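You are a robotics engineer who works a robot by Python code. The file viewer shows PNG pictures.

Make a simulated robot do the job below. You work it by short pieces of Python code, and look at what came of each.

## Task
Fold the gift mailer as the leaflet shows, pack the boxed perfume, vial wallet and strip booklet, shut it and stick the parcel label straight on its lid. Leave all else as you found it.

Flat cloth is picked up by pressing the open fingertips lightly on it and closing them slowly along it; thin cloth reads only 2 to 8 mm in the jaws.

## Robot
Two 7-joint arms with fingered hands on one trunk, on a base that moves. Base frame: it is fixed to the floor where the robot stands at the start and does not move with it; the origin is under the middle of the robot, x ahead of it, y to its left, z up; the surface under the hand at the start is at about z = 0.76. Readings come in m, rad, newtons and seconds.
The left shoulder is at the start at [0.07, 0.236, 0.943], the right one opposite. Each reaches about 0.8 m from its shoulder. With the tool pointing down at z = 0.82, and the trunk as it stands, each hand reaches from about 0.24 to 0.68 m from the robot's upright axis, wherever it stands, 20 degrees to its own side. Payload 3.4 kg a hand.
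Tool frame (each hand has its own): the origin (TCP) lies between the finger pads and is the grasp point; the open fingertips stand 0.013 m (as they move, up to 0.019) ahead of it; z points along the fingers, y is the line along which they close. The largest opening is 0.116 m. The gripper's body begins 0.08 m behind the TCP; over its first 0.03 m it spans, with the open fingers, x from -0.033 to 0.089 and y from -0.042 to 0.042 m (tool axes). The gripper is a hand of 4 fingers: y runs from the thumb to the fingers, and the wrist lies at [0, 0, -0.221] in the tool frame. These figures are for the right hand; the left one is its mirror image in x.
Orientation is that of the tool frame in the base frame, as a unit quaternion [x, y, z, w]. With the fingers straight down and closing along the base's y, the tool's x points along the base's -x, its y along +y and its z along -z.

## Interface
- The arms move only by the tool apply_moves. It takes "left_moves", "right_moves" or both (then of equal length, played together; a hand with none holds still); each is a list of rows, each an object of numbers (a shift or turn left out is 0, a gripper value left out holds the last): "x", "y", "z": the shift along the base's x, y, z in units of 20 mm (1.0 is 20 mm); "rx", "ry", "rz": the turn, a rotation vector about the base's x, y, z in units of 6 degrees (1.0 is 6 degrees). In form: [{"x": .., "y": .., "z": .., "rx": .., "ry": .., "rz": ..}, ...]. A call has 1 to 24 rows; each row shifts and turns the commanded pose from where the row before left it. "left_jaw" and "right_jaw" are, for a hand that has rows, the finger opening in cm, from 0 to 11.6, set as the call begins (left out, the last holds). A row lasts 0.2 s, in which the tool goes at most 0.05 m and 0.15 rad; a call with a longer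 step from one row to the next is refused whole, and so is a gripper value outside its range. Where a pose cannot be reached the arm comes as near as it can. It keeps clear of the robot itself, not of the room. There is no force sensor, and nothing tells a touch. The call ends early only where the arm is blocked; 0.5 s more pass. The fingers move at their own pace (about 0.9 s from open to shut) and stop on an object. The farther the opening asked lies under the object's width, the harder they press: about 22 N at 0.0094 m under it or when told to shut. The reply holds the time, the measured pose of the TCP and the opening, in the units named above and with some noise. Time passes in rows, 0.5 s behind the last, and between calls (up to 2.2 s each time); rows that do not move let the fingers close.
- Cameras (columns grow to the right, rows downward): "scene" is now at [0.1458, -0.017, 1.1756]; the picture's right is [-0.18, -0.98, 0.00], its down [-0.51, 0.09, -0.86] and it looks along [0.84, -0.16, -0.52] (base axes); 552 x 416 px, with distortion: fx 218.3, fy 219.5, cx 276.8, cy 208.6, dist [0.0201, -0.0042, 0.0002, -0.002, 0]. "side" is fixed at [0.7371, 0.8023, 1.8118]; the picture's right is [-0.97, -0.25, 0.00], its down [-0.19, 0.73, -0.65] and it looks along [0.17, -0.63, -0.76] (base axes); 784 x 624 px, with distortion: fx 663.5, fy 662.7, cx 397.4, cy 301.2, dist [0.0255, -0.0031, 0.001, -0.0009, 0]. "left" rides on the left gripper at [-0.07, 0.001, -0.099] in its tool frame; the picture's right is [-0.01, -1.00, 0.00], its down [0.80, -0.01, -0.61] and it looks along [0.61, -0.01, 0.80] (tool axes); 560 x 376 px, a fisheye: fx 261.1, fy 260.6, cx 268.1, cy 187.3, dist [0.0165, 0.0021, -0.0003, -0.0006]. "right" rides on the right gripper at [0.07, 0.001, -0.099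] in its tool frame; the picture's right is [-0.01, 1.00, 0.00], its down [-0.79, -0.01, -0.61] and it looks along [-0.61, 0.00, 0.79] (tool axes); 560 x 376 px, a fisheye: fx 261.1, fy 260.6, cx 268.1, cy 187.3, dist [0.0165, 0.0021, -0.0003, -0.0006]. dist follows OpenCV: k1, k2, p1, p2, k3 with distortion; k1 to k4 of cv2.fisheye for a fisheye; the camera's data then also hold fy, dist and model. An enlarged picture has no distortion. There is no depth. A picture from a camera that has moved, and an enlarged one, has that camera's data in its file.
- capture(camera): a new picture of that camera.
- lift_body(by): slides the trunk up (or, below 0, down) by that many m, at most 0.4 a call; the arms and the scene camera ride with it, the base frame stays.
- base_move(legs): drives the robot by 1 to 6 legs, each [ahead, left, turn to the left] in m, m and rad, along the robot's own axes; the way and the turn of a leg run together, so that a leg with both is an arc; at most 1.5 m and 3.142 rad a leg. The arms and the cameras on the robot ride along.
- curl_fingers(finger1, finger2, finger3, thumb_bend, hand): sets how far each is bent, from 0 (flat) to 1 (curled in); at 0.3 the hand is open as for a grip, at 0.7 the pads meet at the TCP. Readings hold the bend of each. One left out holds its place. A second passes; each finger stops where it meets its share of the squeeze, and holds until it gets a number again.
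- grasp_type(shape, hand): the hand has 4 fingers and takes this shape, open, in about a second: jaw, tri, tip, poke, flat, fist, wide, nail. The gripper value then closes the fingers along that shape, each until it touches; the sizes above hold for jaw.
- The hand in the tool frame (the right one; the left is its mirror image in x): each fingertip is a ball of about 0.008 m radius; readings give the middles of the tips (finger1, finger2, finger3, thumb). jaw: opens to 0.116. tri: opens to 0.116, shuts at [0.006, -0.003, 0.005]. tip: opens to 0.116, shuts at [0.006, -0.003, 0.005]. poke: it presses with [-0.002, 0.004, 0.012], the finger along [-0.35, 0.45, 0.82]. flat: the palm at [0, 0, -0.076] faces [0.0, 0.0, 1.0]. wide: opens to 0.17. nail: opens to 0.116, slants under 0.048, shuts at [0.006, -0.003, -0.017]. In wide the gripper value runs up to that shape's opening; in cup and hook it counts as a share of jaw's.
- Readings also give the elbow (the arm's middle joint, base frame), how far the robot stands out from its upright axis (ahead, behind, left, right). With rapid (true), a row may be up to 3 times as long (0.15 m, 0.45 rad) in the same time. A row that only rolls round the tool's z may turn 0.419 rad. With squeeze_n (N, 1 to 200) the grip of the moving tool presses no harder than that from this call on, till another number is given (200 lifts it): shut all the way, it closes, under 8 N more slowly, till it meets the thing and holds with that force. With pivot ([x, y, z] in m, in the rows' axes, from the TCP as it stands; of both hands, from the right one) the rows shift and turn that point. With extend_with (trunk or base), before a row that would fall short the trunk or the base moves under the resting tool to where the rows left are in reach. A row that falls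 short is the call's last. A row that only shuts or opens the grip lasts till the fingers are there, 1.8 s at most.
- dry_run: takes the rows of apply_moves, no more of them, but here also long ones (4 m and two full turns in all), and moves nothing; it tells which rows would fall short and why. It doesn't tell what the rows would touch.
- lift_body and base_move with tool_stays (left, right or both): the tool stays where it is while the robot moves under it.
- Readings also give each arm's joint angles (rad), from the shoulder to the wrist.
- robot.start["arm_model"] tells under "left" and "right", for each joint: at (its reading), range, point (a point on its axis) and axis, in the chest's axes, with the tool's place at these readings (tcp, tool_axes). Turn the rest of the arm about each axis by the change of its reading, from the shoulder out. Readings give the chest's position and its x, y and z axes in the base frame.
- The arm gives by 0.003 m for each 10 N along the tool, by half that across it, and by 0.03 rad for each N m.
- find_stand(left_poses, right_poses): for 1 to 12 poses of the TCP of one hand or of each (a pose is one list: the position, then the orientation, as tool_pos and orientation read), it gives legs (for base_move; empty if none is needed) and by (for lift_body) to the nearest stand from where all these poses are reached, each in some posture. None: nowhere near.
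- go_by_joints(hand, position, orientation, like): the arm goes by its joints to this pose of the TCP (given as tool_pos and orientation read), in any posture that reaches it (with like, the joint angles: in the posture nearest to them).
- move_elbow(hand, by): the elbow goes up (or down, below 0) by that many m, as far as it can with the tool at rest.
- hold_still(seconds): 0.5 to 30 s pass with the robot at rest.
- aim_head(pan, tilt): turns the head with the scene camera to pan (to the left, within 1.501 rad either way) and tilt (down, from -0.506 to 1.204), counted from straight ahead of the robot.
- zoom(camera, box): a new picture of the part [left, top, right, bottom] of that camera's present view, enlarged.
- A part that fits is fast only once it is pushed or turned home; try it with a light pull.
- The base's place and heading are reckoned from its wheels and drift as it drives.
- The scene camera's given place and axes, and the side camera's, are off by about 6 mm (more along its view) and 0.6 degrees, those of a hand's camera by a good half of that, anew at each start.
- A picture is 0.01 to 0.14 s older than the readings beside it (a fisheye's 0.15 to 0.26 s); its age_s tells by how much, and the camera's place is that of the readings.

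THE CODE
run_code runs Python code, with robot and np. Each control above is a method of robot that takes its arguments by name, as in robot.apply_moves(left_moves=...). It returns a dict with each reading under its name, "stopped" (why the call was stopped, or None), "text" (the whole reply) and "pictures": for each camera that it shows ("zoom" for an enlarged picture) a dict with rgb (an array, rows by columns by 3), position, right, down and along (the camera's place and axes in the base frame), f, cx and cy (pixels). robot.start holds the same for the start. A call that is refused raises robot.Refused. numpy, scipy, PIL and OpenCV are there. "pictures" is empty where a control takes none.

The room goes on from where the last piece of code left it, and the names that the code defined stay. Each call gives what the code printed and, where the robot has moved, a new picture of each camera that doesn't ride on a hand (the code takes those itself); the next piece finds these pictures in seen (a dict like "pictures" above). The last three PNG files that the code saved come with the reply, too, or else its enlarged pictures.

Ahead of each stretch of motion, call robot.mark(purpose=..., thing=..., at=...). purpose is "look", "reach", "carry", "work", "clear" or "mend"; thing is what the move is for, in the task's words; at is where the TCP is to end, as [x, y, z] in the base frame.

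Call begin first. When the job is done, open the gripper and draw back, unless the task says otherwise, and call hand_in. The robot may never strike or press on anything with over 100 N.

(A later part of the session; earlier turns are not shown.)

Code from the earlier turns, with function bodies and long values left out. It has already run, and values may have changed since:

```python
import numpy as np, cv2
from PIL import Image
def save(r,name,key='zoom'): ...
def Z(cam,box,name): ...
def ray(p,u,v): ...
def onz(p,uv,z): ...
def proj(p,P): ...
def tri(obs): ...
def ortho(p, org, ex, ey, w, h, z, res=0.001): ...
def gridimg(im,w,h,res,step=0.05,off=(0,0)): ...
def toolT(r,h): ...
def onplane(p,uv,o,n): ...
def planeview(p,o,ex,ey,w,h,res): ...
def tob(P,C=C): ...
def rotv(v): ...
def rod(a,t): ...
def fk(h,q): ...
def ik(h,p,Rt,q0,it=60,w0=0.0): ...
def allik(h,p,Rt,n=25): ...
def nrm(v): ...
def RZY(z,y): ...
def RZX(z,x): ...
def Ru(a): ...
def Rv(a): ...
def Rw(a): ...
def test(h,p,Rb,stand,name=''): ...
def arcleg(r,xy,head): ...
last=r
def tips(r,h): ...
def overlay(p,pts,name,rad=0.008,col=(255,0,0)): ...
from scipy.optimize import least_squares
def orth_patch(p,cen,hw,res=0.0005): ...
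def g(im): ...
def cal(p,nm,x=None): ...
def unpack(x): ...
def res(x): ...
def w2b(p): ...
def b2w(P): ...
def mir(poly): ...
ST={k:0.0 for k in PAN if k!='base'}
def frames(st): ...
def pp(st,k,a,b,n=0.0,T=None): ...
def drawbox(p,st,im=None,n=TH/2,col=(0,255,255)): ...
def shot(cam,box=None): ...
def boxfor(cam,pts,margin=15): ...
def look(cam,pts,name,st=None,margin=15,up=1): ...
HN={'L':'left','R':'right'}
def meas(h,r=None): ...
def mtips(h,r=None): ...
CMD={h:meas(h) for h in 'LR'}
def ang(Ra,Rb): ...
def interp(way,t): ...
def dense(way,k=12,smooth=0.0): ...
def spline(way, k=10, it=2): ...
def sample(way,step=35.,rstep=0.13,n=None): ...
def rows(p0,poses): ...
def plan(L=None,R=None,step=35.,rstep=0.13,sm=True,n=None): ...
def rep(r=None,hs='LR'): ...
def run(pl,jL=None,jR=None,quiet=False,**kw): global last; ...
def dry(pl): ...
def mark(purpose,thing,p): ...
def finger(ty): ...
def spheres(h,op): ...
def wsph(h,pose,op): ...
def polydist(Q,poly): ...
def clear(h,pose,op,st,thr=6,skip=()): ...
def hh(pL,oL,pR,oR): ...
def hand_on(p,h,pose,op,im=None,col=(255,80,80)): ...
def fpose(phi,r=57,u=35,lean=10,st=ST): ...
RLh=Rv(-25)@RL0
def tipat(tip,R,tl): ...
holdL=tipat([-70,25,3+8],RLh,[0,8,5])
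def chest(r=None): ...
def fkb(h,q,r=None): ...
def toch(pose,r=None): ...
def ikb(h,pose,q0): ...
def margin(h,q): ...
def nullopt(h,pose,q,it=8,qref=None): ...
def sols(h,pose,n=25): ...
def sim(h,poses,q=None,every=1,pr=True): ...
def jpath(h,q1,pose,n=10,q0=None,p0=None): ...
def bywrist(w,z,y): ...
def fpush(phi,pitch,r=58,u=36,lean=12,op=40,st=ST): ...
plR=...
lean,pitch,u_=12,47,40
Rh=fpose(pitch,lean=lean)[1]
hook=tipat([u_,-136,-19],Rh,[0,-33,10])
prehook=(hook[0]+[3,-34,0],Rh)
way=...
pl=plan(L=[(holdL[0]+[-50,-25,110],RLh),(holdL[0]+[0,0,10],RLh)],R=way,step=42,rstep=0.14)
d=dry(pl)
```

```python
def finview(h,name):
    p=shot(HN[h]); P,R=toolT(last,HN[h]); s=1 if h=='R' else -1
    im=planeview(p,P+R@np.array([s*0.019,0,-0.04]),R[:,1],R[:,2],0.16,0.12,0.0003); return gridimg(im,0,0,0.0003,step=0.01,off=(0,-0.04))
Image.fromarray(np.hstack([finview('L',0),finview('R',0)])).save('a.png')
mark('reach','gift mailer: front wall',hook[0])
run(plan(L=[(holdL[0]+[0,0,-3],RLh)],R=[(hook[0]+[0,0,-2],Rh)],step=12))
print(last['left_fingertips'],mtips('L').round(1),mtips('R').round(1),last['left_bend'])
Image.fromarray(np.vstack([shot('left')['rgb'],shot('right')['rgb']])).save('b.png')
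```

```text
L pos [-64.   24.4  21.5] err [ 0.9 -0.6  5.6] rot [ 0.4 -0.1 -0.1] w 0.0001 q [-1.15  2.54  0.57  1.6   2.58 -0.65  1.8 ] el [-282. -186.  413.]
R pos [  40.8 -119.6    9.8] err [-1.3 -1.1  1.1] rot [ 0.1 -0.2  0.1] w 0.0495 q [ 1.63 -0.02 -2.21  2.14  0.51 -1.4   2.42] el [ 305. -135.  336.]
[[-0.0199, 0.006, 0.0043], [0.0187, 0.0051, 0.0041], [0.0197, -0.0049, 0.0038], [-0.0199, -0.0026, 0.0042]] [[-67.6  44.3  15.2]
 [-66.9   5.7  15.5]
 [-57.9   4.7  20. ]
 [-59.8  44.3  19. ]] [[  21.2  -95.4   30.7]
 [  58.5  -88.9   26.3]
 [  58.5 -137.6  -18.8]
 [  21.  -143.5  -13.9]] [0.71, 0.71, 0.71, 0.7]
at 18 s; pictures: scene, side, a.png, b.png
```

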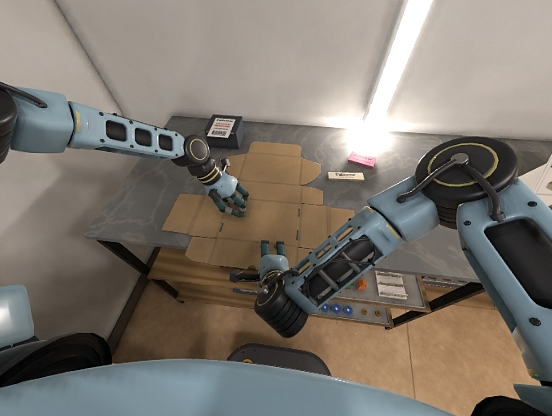

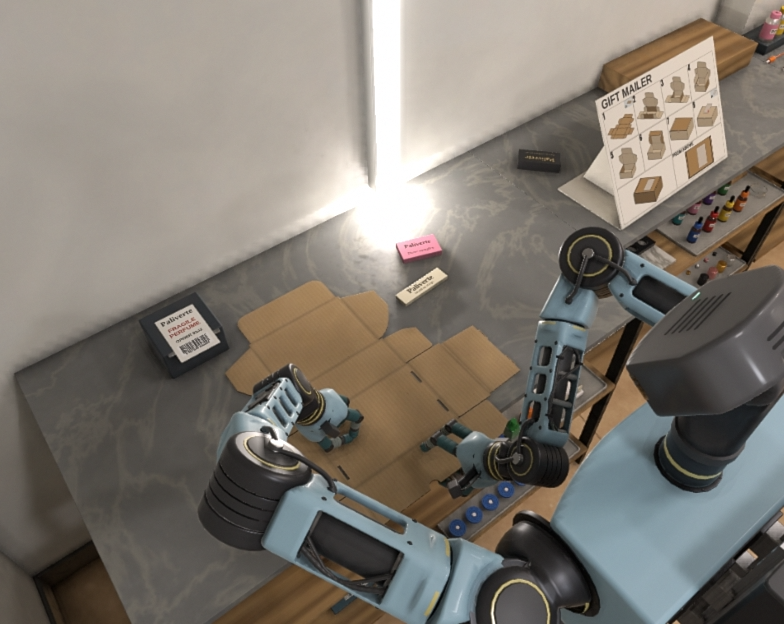

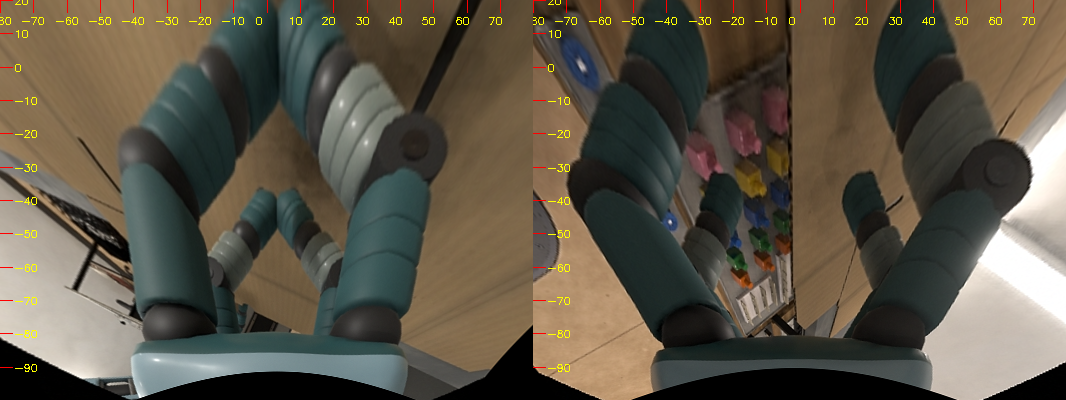

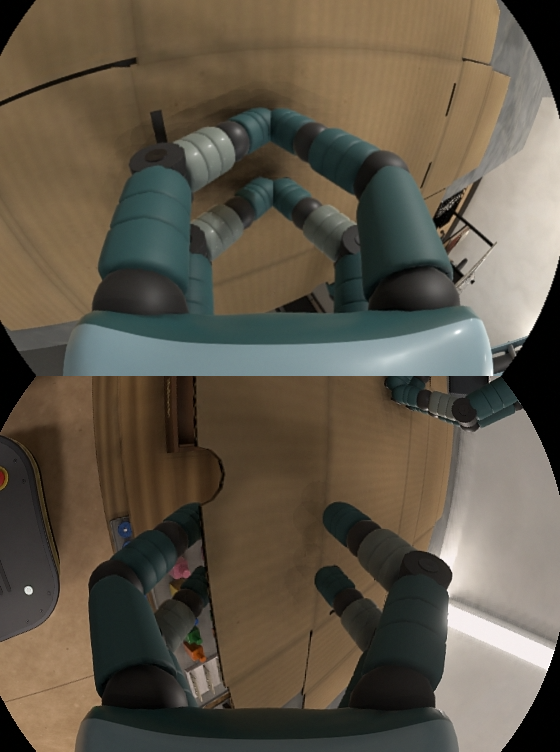

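```python
def finger(ty):
    kn=np.array([np.interp(ty,[6,33,66,95],[36,51,54,64]),np.interp(ty,[6,33,66,95],[-32,-39,-43,-54])]); tp=np.array([ty,np.interp(ty,[0,66,95],[5,5,-14])])
    return [np.array([26,-81.]),kn,kn+(tp-kn)*0.56,tp]
def fpush(phi,pitch,r=60,u=40,lean=12,op=50,st=ST):
    s=dict(st); s['front']=phi; Rf,t=frames(s)['front']
    s['front']=pitch; Rt=frames(s)['front'][0]@Rw(lean)@RZY([0,1,0],[0,0,1])
    return tipat(Rf@np.array([u,-75.5-r,-9.5])+t+[0,0,2],Rt,[0,-(op/2+8),5])
seq=[(a,np.interp(a,[0,30,60,90,125],[47,53,68,85,103])) for a in range(10,121,10)]
way=[fpush(a,b) for a,b in seq]
for (a,b),ps in zip(seq,way):
    s=dict(ST); s['front']=a; s['w']=2; print(a,clear('R',ps,50,s),hh(meas('L'),0,ps,50))
pl=plan(R=way,step=11,sm=False); d=dry(pl)
if 'every row' in d['text']:
    mark('work','gift mailer: front wall',way[-1][0]); run(pl); rep(hs='L')
    s=dict(ST); s['front']=120
    look('scene',[(-200,-160,0),(200,100,0),(-150,25,150)],'a.png',s,up=1.6)
    Image.fromarray(np.vstack([shot('left')['rgb'],shot('right')['rgb']])).save('b.png')
```

```text
10 {'front': (-5.4, 'tip')} (97.2, 'fing', 'tip')
20 {'front': (-3.7, 'tip')} (94.1, 'fing', 'tip')
30 {'front': (-1.9, 'tip')} (90.4, 'fing', 'tip')
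40 {'front': (-1.2, 'tip')} (84.1, 'fing', 'tip')
50 {'front': (-0.9, 'tip')} (77.5, 'fing', 'tip')
60 {'front': (-0.5, 'tip')} (70.6, 'fing', 'tip')
70 {'front': (-0.3, 'tip')} (63.6, 'fing', 'tip')
80 {'front': (-0.0, 'tip')} (57.1, 'fing', 'tip')
90 {'front': (-0.3, 'tip')} (51.8, 'fing', 'tip')
100 {'front': (-0.7, 'tip')} (48.4, 'fing', 'tip')
110 {'front': (-1.0, 'tip')} (47.4, 'fing', 'tip')
120 {'front': (-1.3, 'tip')} (49.0, 'fing', 'tip')
dry 13 every row is in reach
right fingertips at the last pose, as now bent (base frame): [[0.92, 0.185, 0.808], [0.896, 0.157, 0.8], [0.845, 0.197, 0.812], [0.869, 0.226, 0.82]]
R pos [ 40.8 -21.   61.1] err [-0.2 -0.6  2.1] rot [-0.  -0.   0.2] w 0.0486 q [ 1.57  0.15 -1.76  1.3   1.88 -1.28  1.09] el [ 348. -137.  329.]
L pos [-63.   25.8  20.9] err [1.8 0.8 5. ] rot [ 0.6 -0.  -0.2] w 0.0001 q [-1.14  2.54  0.57  1.6   2.58 -0.66  1.8 ] el [-282. -181.  412.]
at 21 s; pictures: scene, side, a.png, b.png
```

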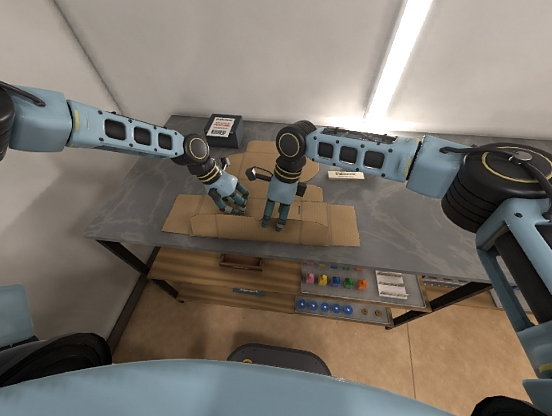

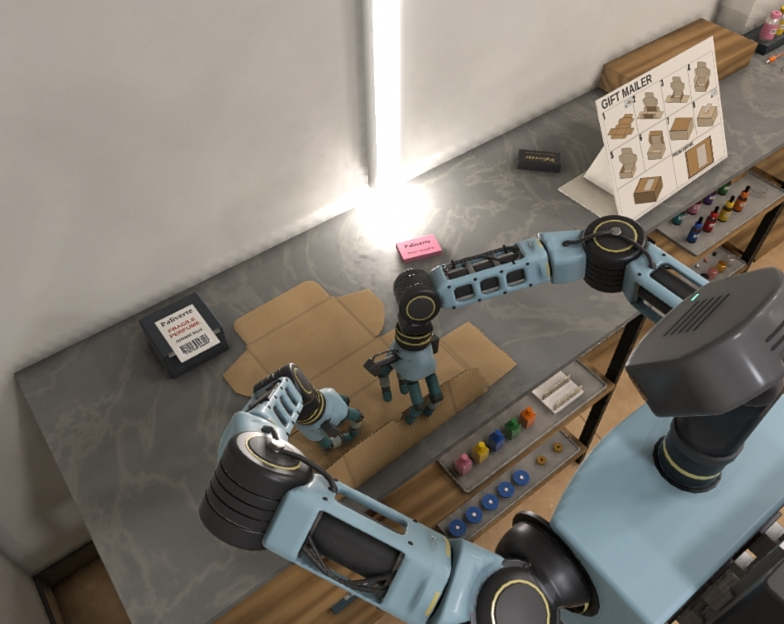

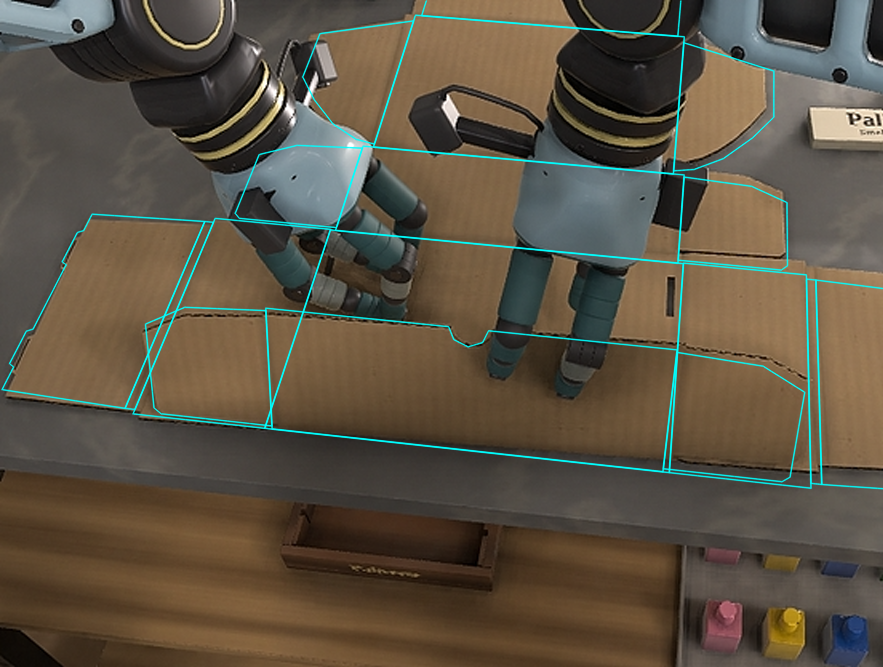

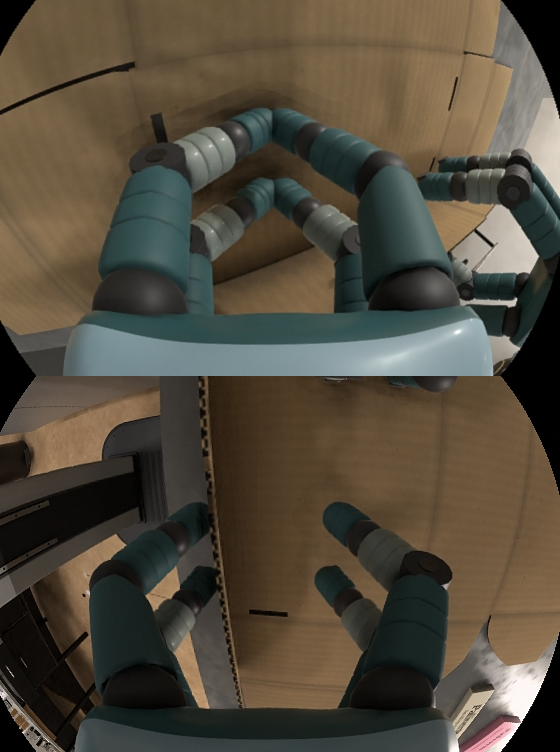

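```python
ST['yaw']=2.0; ST['v']=2.5; ST['u']=0.8
way=[fpush(a,b) for a,b in ((105,97),(90,92),(72,86))]
mark('work','gift mailer: front wall',way[-1][0]); run(plan(R=way,step=12,sm=False)); rep(hs='L')
s=dict(ST); s['front']=90
pA=look('scene',[(-290,-160,0),(290,100,0),(-150,25,100)],'a.png',s,up=1.6)
pB=look('side',[(-200,-100,0),(290,-100,0),(290,100,0),(-100,-100,80),(0,200,0)],'c.png',s)
Image.fromarray(np.vstack([shot('left')['rgb'],shot('right')['rgb']])).save('b.png')
```

```text
R pos [ 45.3 -67.1  65.7] err [ 1.  -0.6  0.9] rot [ 0.3 -0.1 -0. ] w 0.0492 q [ 1.69  0.28 -1.86  1.78  1.58 -1.08  1.45] el [ 380. -140.  362.]
L pos [-63.1  25.7  20.7] err [1.8 0.7 4.8] rot [ 0.5 -0.1 -0.2] w 0.0001 q [-1.15  2.54  0.57  1.6   2.58 -0.65  1.8 ] el [-283. -182.  412.]
at 22 s; pictures: scene, side, a.png, c.png, b.png
```

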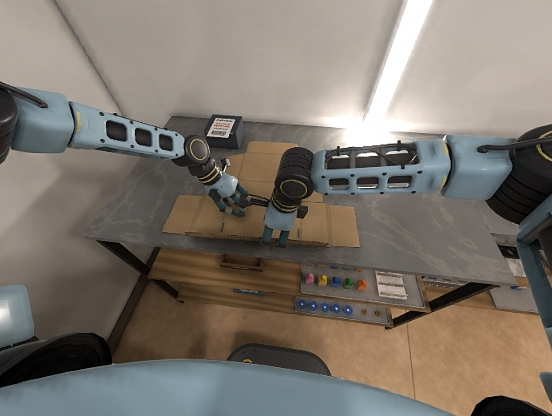

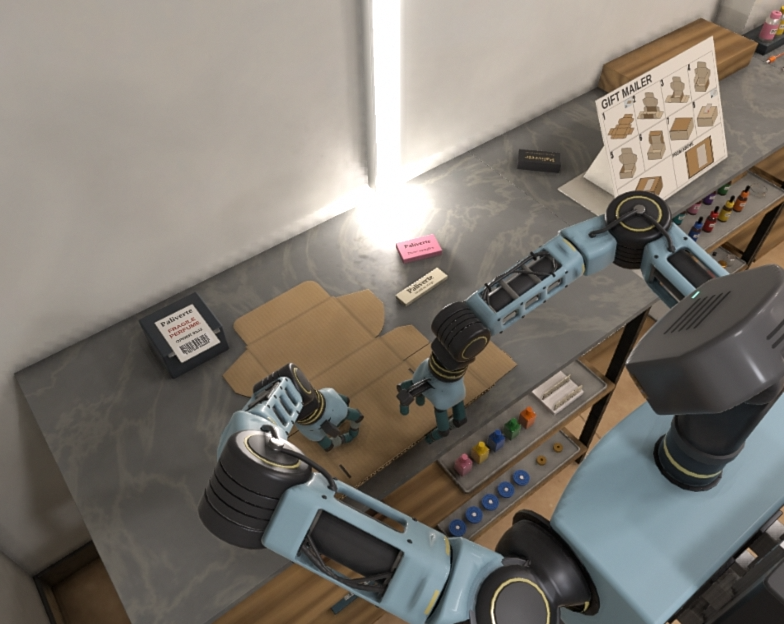

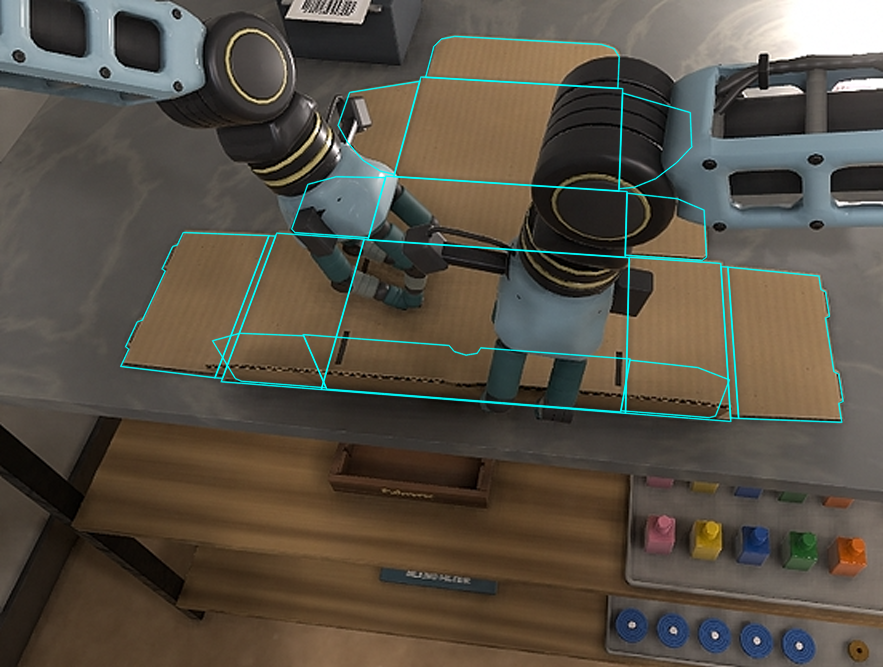

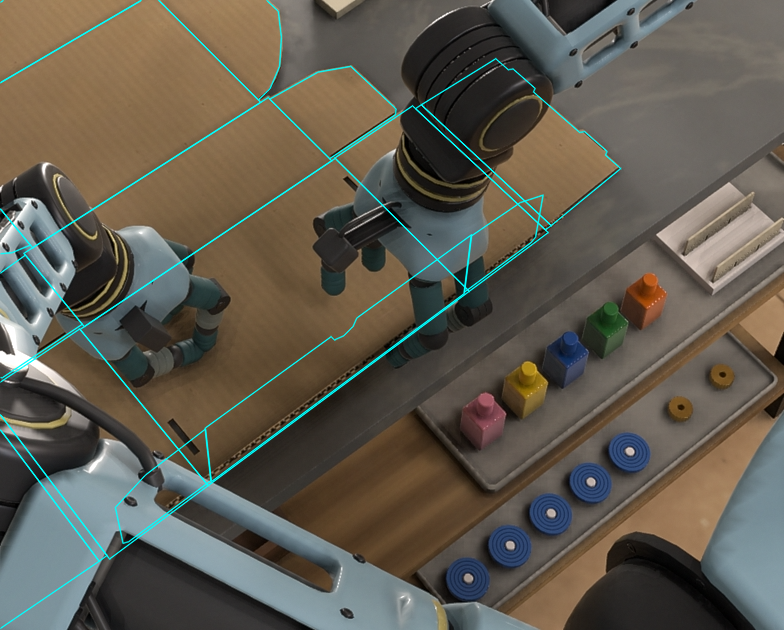

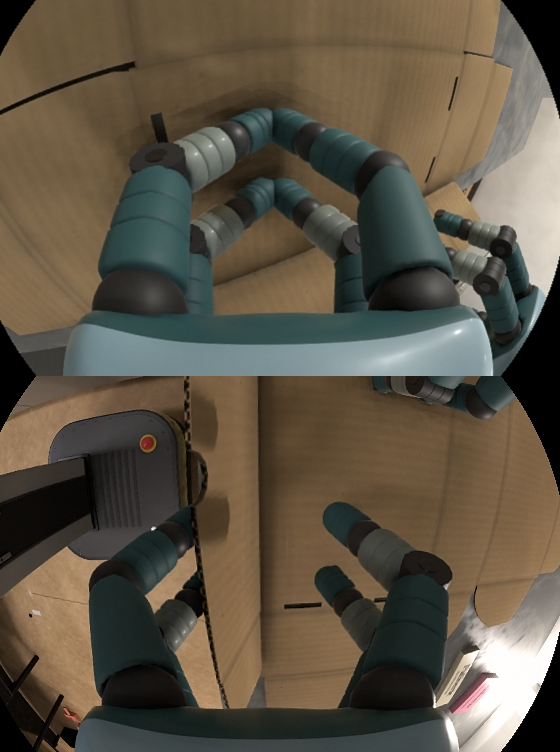

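```python
p=shot('right',[120,90,260,230]); Image.fromarray(p['rgb']).save('a.png')
s=dict(ST); s['front']=68
pB=look('side',[(-20,-130,40),(120,-60,70)],'c.png',s,margin=25)
p=shot('left',[380,130,560,300]); Image.fromarray(p['rgb']).save('b.png')
print(mtips('R'),last['right_fingertips'])
```

```text
[[  24.6973  -35.78     66.7855]
 [  61.9494  -32.3244   59.3965]
 [  64.2628  -97.9732   54.1244]
 [  27.3429 -100.3061   61.4167]] [[0.0188, 0.032, 0.0053], [-0.0193, 0.0336, 0.005], [-0.0194, -0.0323, 0.0053], [0.0183, -0.0328, 0.0057]]
at 22 s; pictures: a.png, c.png, b.png
```

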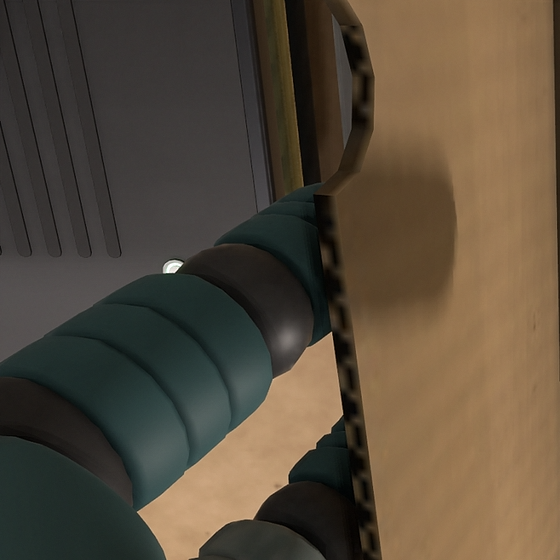

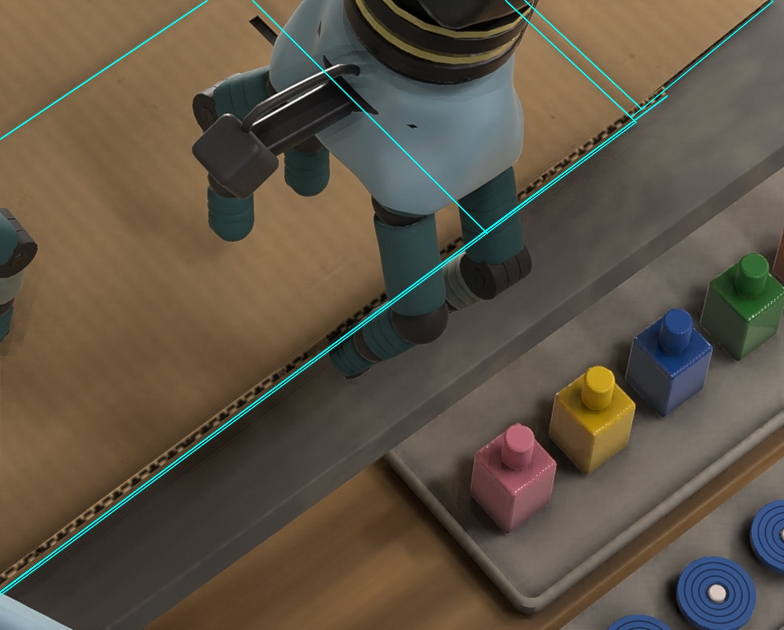

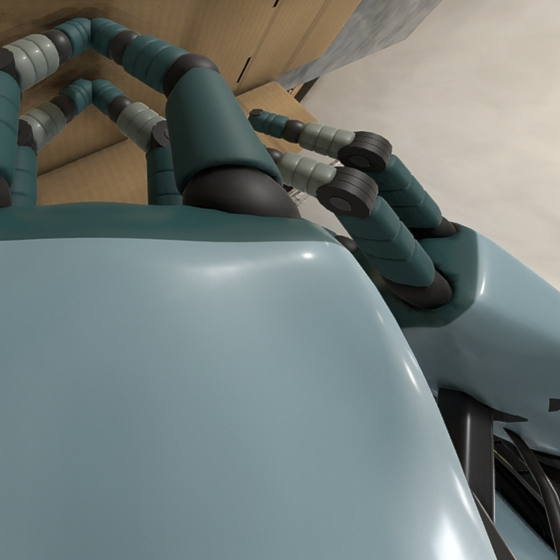

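```python
way=[fpush(a,b) for a,b in ((58,77),(44,68))]
mark('look','gift mailer: spring-back of the front wall',way[-1][0]); run(plan(R=way,step=12,sm=False))
s=dict(ST); s['front']=55
pA=look('scene',[(-290,-160,0),(290,100,0),(-150,25,100)],'a.png',s,up=1.6)
pB=look('side',[(-200,-100,0),(290,-100,0),(290,100,0),(-100,-150,80),(0,200,0)],'c.png',s)
Image.fromarray(np.vstack([shot('left')['rgb'],shot('right')['rgb']])).save('b.png')
```

```text
R pos [ 43.9 -91.7  55.7] err [-1.3  0.8  0.5] rot [ 0.3 -0.3 -0.1] w 0.0495 q [ 1.78  0.23 -2.    2.08  1.09 -1.06  1.95] el [ 367. -138.  381.]
at 24 s; pictures: scene, side, a.png, c.png, b.png
```

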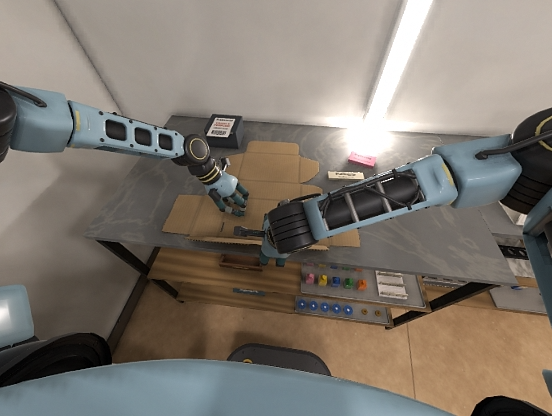

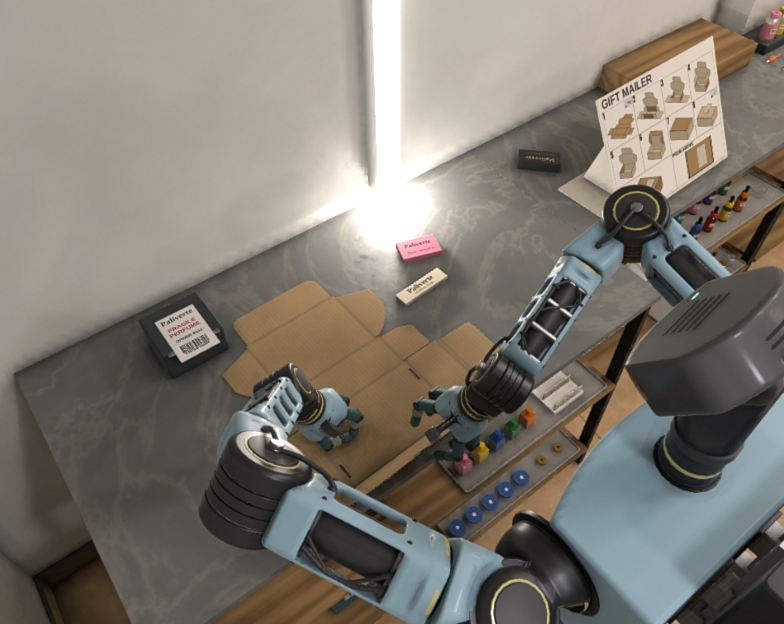

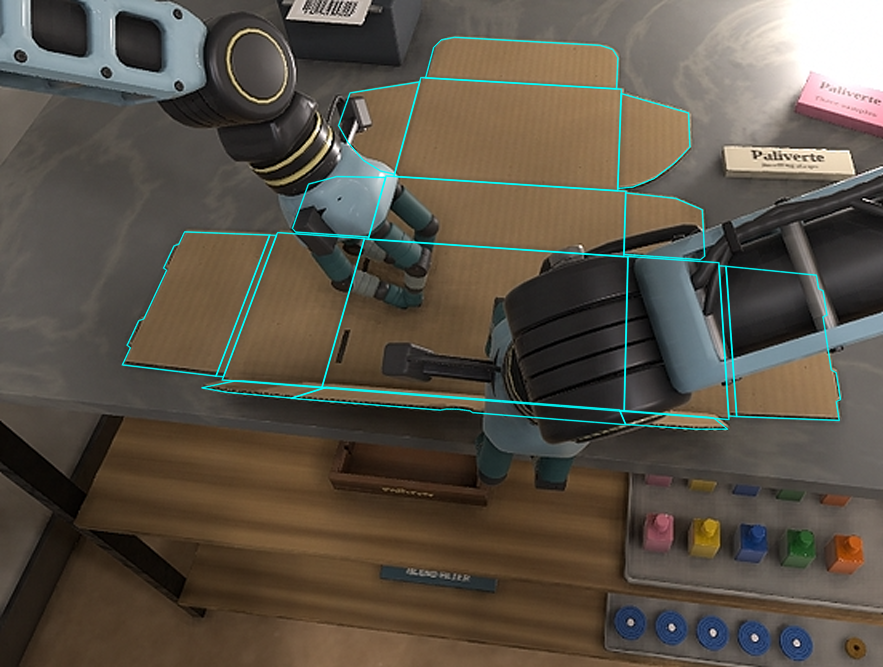

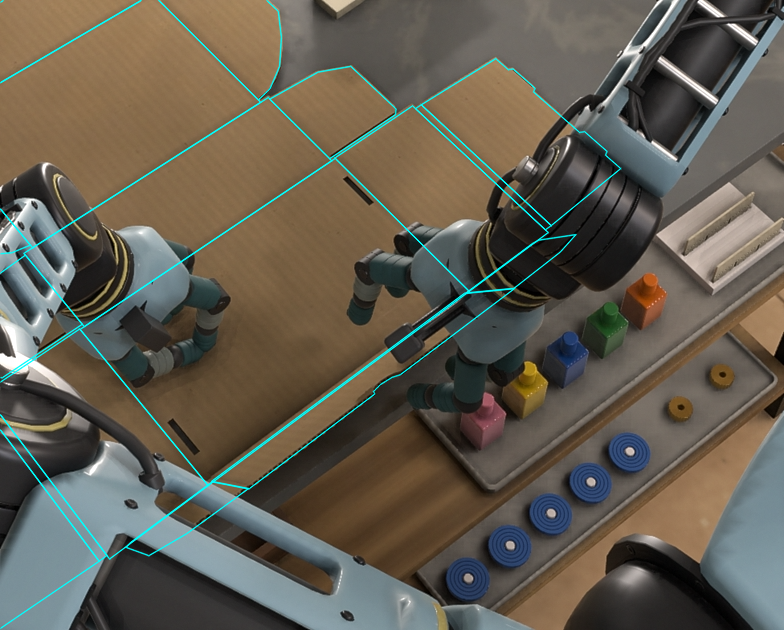

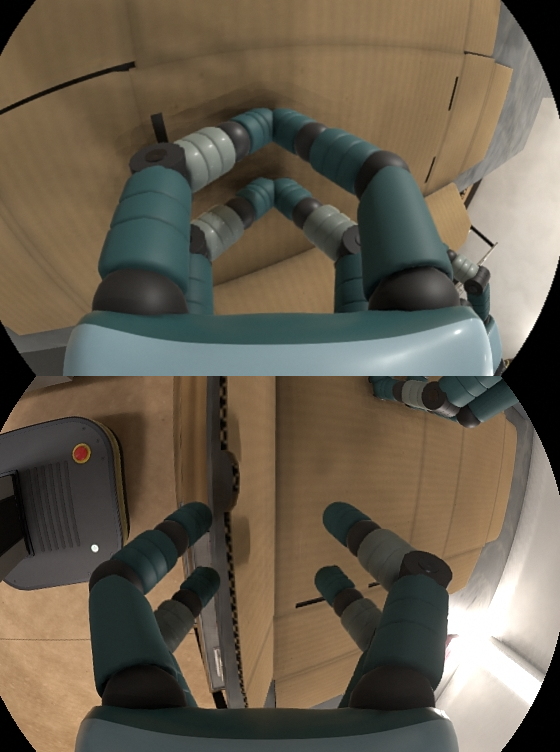

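```python
ST['w']=2.0
def fpush(phi,pitch,r=60,u=36,lean=12,op=50,st=ST):
    s=dict(st); s['front']=phi; Rf,t=frames(s)['front']
    s['front']=pitch; Rt=frames(s)['front'][0]@Rw(lean)@RZY([0,1,0],[0,0,1])
    return tipat(Rf@np.array([u,-75.5-r,-9.5])+t,Rt,[0,-(op/2+8),5])
fp_=lambda a: np.interp(a,[44,60,90,125,155],[68,76,88,98,102])
seq=list(range(55,146,10))+[152]
way=[fpush(a,fp_(a)) for a in seq]
for a,ps in zip(seq,way):
    s=dict(ST); s['front']=a; print(a,clear('R',ps,50,s),hh(meas('L'),0,ps,50),clear('L',meas('L'),0,s,thr=12,skip=('base',)))
pl=plan(R=way,step=13,sm=False); d=dry(pl)
if 'every row' in d['text']:
    mark('work','gift mailer: front wall',way[-1][0]); run(pl); rep(hs='L'); print(last['clock'],mtips('R'))
    s=dict(ST); s['front']=152
    pA=look('scene',[(-290,-160,0),(290,100,0),(-150,25,100)],'a.png',s,up=1.6)
    run(plan(R=[fpush(a,fp_(a)) for a in (135,120,105,90,76)],step=15,sm=False)); print(last['clock'])
    s['front']=90
    pA=look('scene',[(-290,-160,0),(290,100,0),(-150,25,100)],'c.png',s,up=1.6)
    Image.fromarray(np.vstack([shot('left')['rgb'],shot('right')['rgb']])).save('b.png')
```

```text
55 {'front': (-1.3, 'tip')} (68.0, 'fing', 'tip') {'table': (4.6, 'tip')}
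65 {'front': (-0.9, 'tip')} (61.5, 'fing', 'tip') {'table': (4.6, 'tip')}
75 {'front': (-0.5, 'tip')} (55.4, 'fing', 'tip') {'table': (4.6, 'tip')}
85 {'front': (-0.1, 'tip')} (50.0, 'fing', 'tip') {'table': (4.6, 'tip')}
95 {'front': (-0.4, 'tip')} (45.8, 'fing', 'tip') {'table': (4.6, 'tip')}
105 {'front': (-0.9, 'tip')} (43.4, 'fing', 'tip') {'table': (4.6, 'tip')}
115 {'front': (-1.3, 'tip')} (43.2, 'fing', 'tip') {'table': (4.6, 'tip')}
125 {'front': (-1.8, 'tip')} (45.3, 'fing', 'tip') {'table': (4.6, 'tip')}
135 {'front': (-2.3, 'tip')} (45.1, 'fing', 'fing') {'table': (4.6, 'tip')}
145 {'front': (-2.8, 'tip')} (41.9, 'palm', 'cam') {'front': (8.3, 'fing'), 'feL': (11.0, 'fing'), 'table': (4.6, 'tip')}
152 {'front': (-3.0, 'tip')} (39.1, 'palm', 'cam') {'front': (4.0, 'fing'), 'feL': (6.3, 'fing'), 'table': (4.6, 'tip')}
dry 10 every row is in reach
right fingertips at the last pose, as now bent (base frame): [[0.946, 0.171, 0.787], [0.923, 0.142, 0.779], [0.871, 0.18, 0.792], [0.894, 0.209, 0.8]]
R pos [35.9  6.6 43.1] err [-1.7 -3.5  4.9] rot [-0.6  0.   0.5] w 0.0496 q [ 1.51  0.03 -1.79  1.01  1.94 -1.32  0.89] el [ 311. -137.  319.]
L pos [-64.   25.1  21.7] err [0.8 0.1 5.8] rot [0.4 0.1 0.1] w 0.0001 q [-1.16  2.55  0.57  1.59  2.58 -0.65  1.8 ] el [-285. -183.  410.]
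26.4 [[ 14.693   31.4068  38.1497]
 [ 53.0608  31.4356  30.1146]
 [ 55.8105 -33.5758  43.8393]
 [ 17.9778 -27.7479  49.4946]]
R pos [ 39.6 -63.7  69.9] err [-0.5 -0.3  1.3] rot [ 0.1 -0.1 -0. ] w 0.0501 q [ 1.76  0.25 -1.92  1.81  1.56 -1.02  1.51] el [ 374. -144.  383.]
28.3
at 28 s; pictures: scene, side, a.png, c.png, b.png
```

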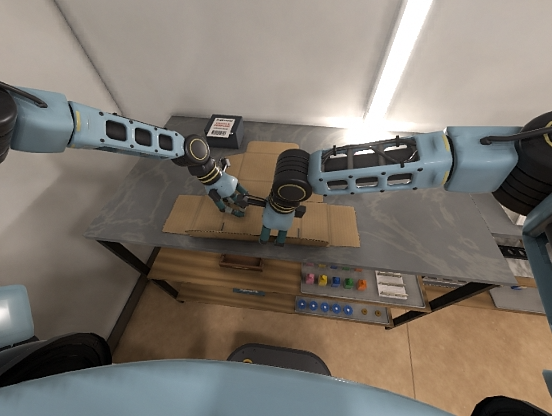

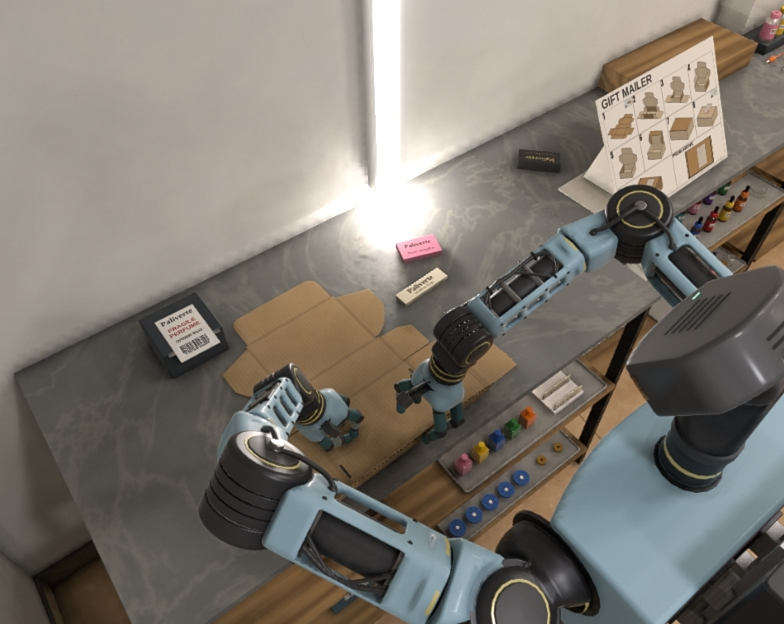

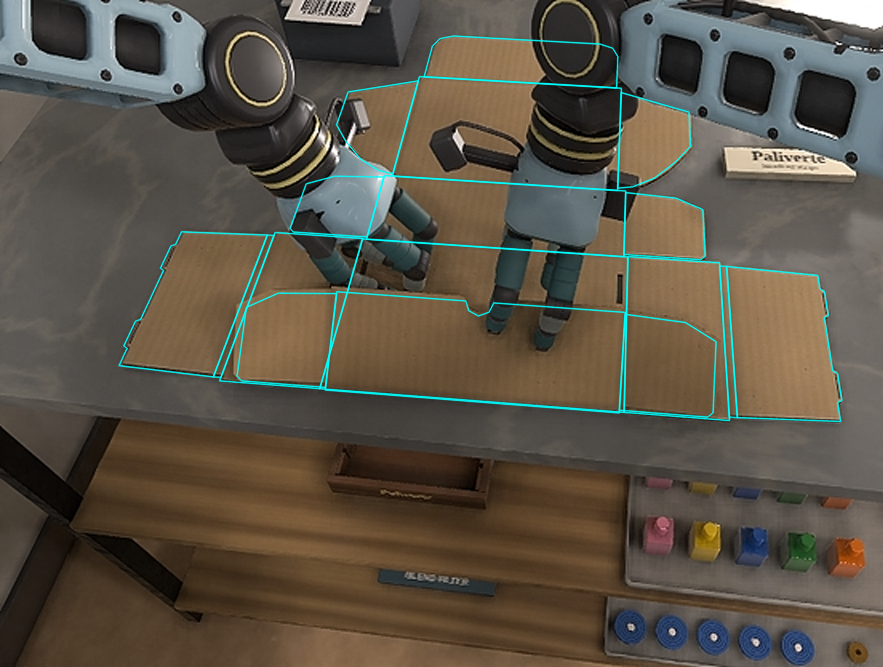

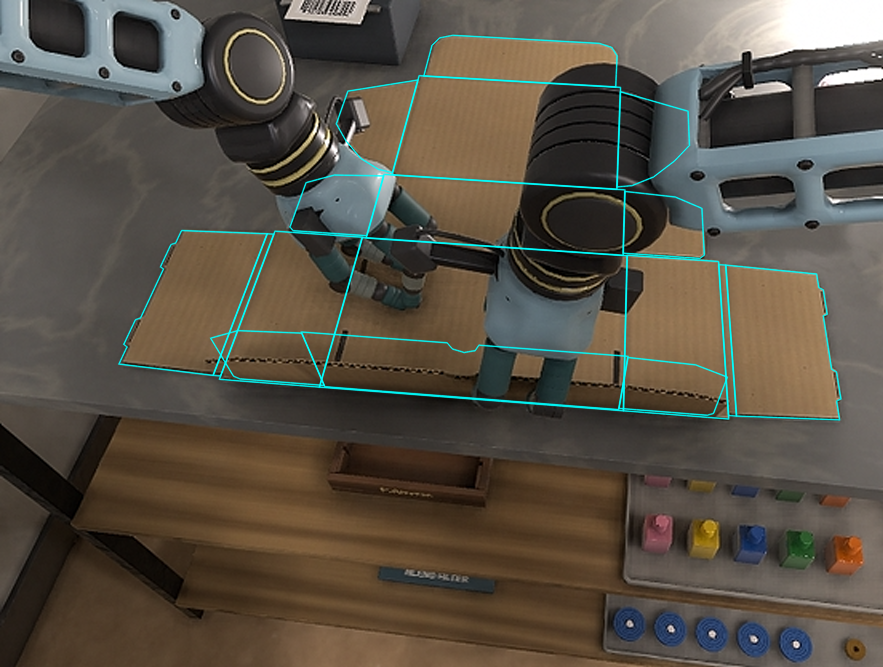

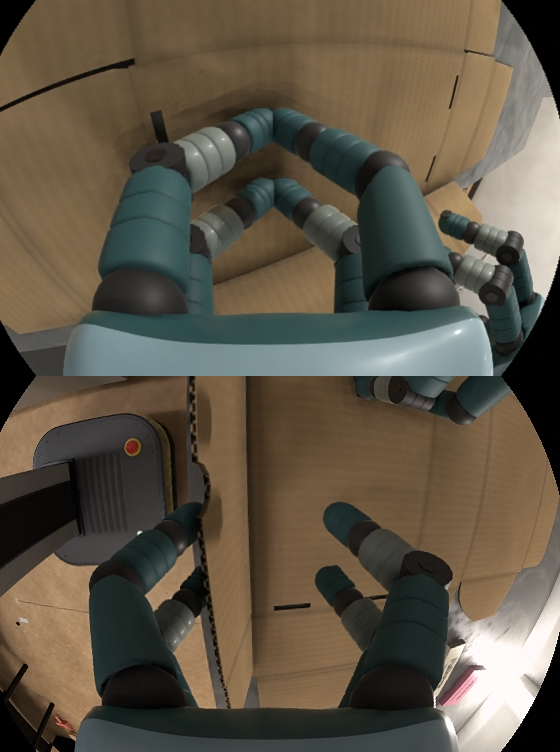

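```python
def fitpts(obs,keys,st=None,prior=None):
    # obs: (picture,(u,v),panel,a,b[,n])
    st=dict(ST if st is None else st); x0=np.array([st[k] for k in keys],float)
    def f(x):
        s=dict(st); s.update(zip(keys,x)); T=frames(s); o=[]
        for ob in obs:
            p,uv,k,a,b=ob[:5]; n=ob[5] if len(ob)>5 else 0; Q=w2b(pp(s,k,a,b,n,T))
            o+=list((proj(p,Q)[0]-uv)*((Q-p['position'])@p['along'])/p['f']*1000)
        return np.r_[o,(x-x0)*(0.01 if prior is None else prior)]
    so=least_squares(f,x0); st.update(zip(keys,map(float,so.x))); print({k:round(st[k],1) for k in keys},'res',so.fun[:2*len(obs)].round(1)); return st
s=dict(ST); s['front']=74
pA=look('scene',[(-200,-110,70),(-60,-60,0)],'a.png',s,up=1.6,margin=10)
pB=look('side',[(-20,-130,40),(200,-60,70)],'c.png',s,margin=25)
p=shot('right',[120,90,260,230]); Image.fromarray(drawbox(p,s)).save('b.png'); print(mtips('R'))
```

```text
[[ 18.3763 -31.6019  72.9091]
 [ 55.7853 -29.8813  65.3392]
 [ 58.9681 -94.1741  56.2643]
 [ 21.6848 -97.5843  64.4168]]
at 28 s; pictures: a.png, c.png, b.png
```

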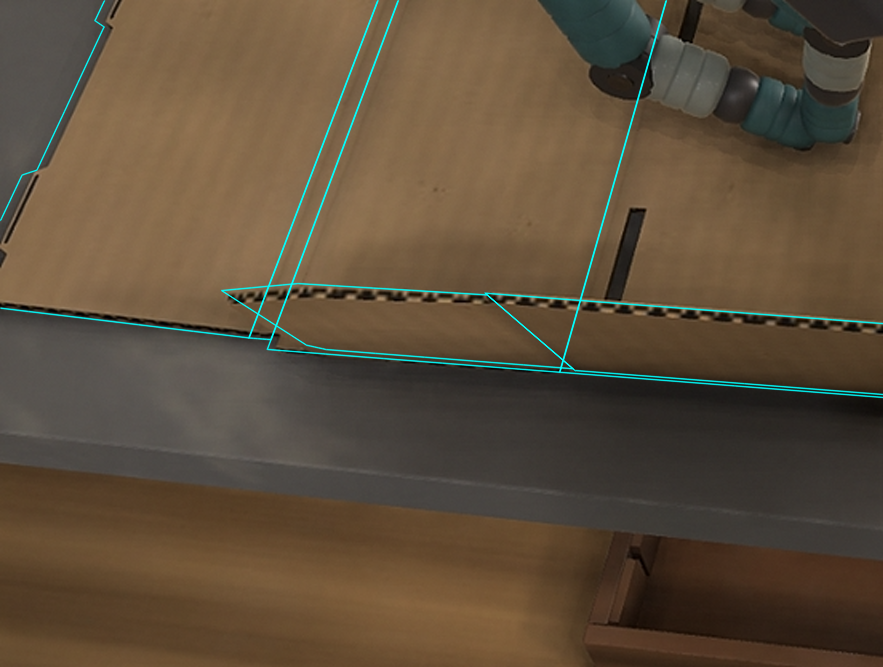

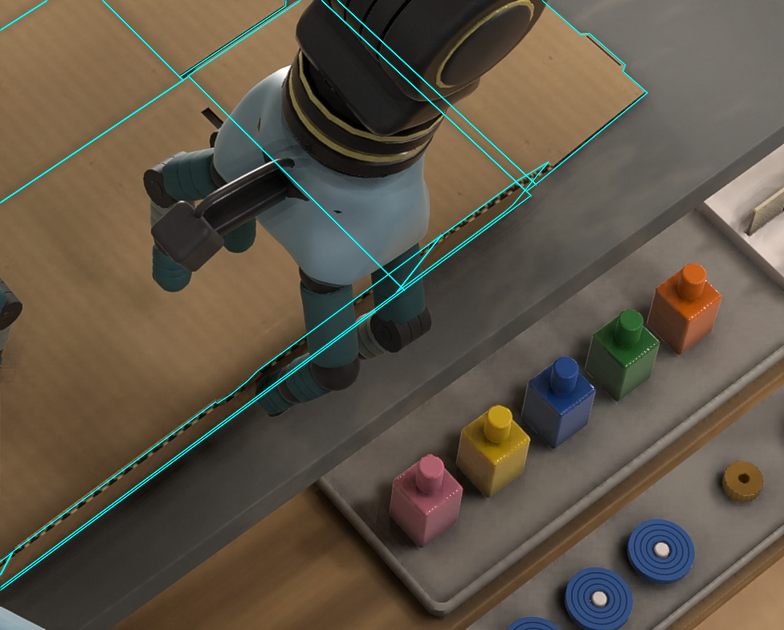

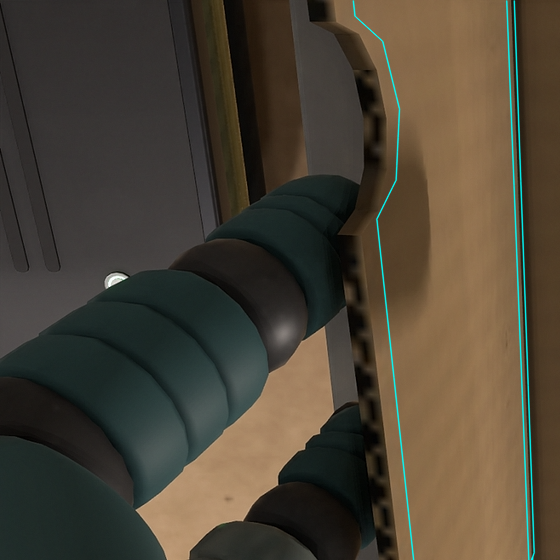

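```python
way=[fpush(a,b) for a,b in ((62,77),(48,70))]
mark('reach','gift mailer: front wall',way[-1][0]); run(plan(R=way,step=12,sm=False))
s=dict(ST); s['front']=65
pA=look('scene',[(-200,-110,70),(-60,-60,0)],'a.png',s,up=1.6,margin=10)
Image.fromarray(np.vstack([shot('left')['rgb'],drawbox(shot('right'),s)])).save('b.png'); print(mtips('R'))
```

```text
R pos [ 41.8 -89.8  57.7] err [ 0.7 -0.3  0.1] rot [-0.1  0.1 -0. ] w 0.0499 q [ 1.83  0.21 -2.01  2.04  1.19 -0.99  1.91] el [ 367. -143.  394.]
[[  20.5884  -59.1396   67.6678]
 [  57.9138  -55.8153   60.2212]
 [  60.9122 -116.7239   37.7005]
 [  23.7166 -121.8228   45.3573]]
at 30 s; pictures: scene, side, a.png, b.png
```

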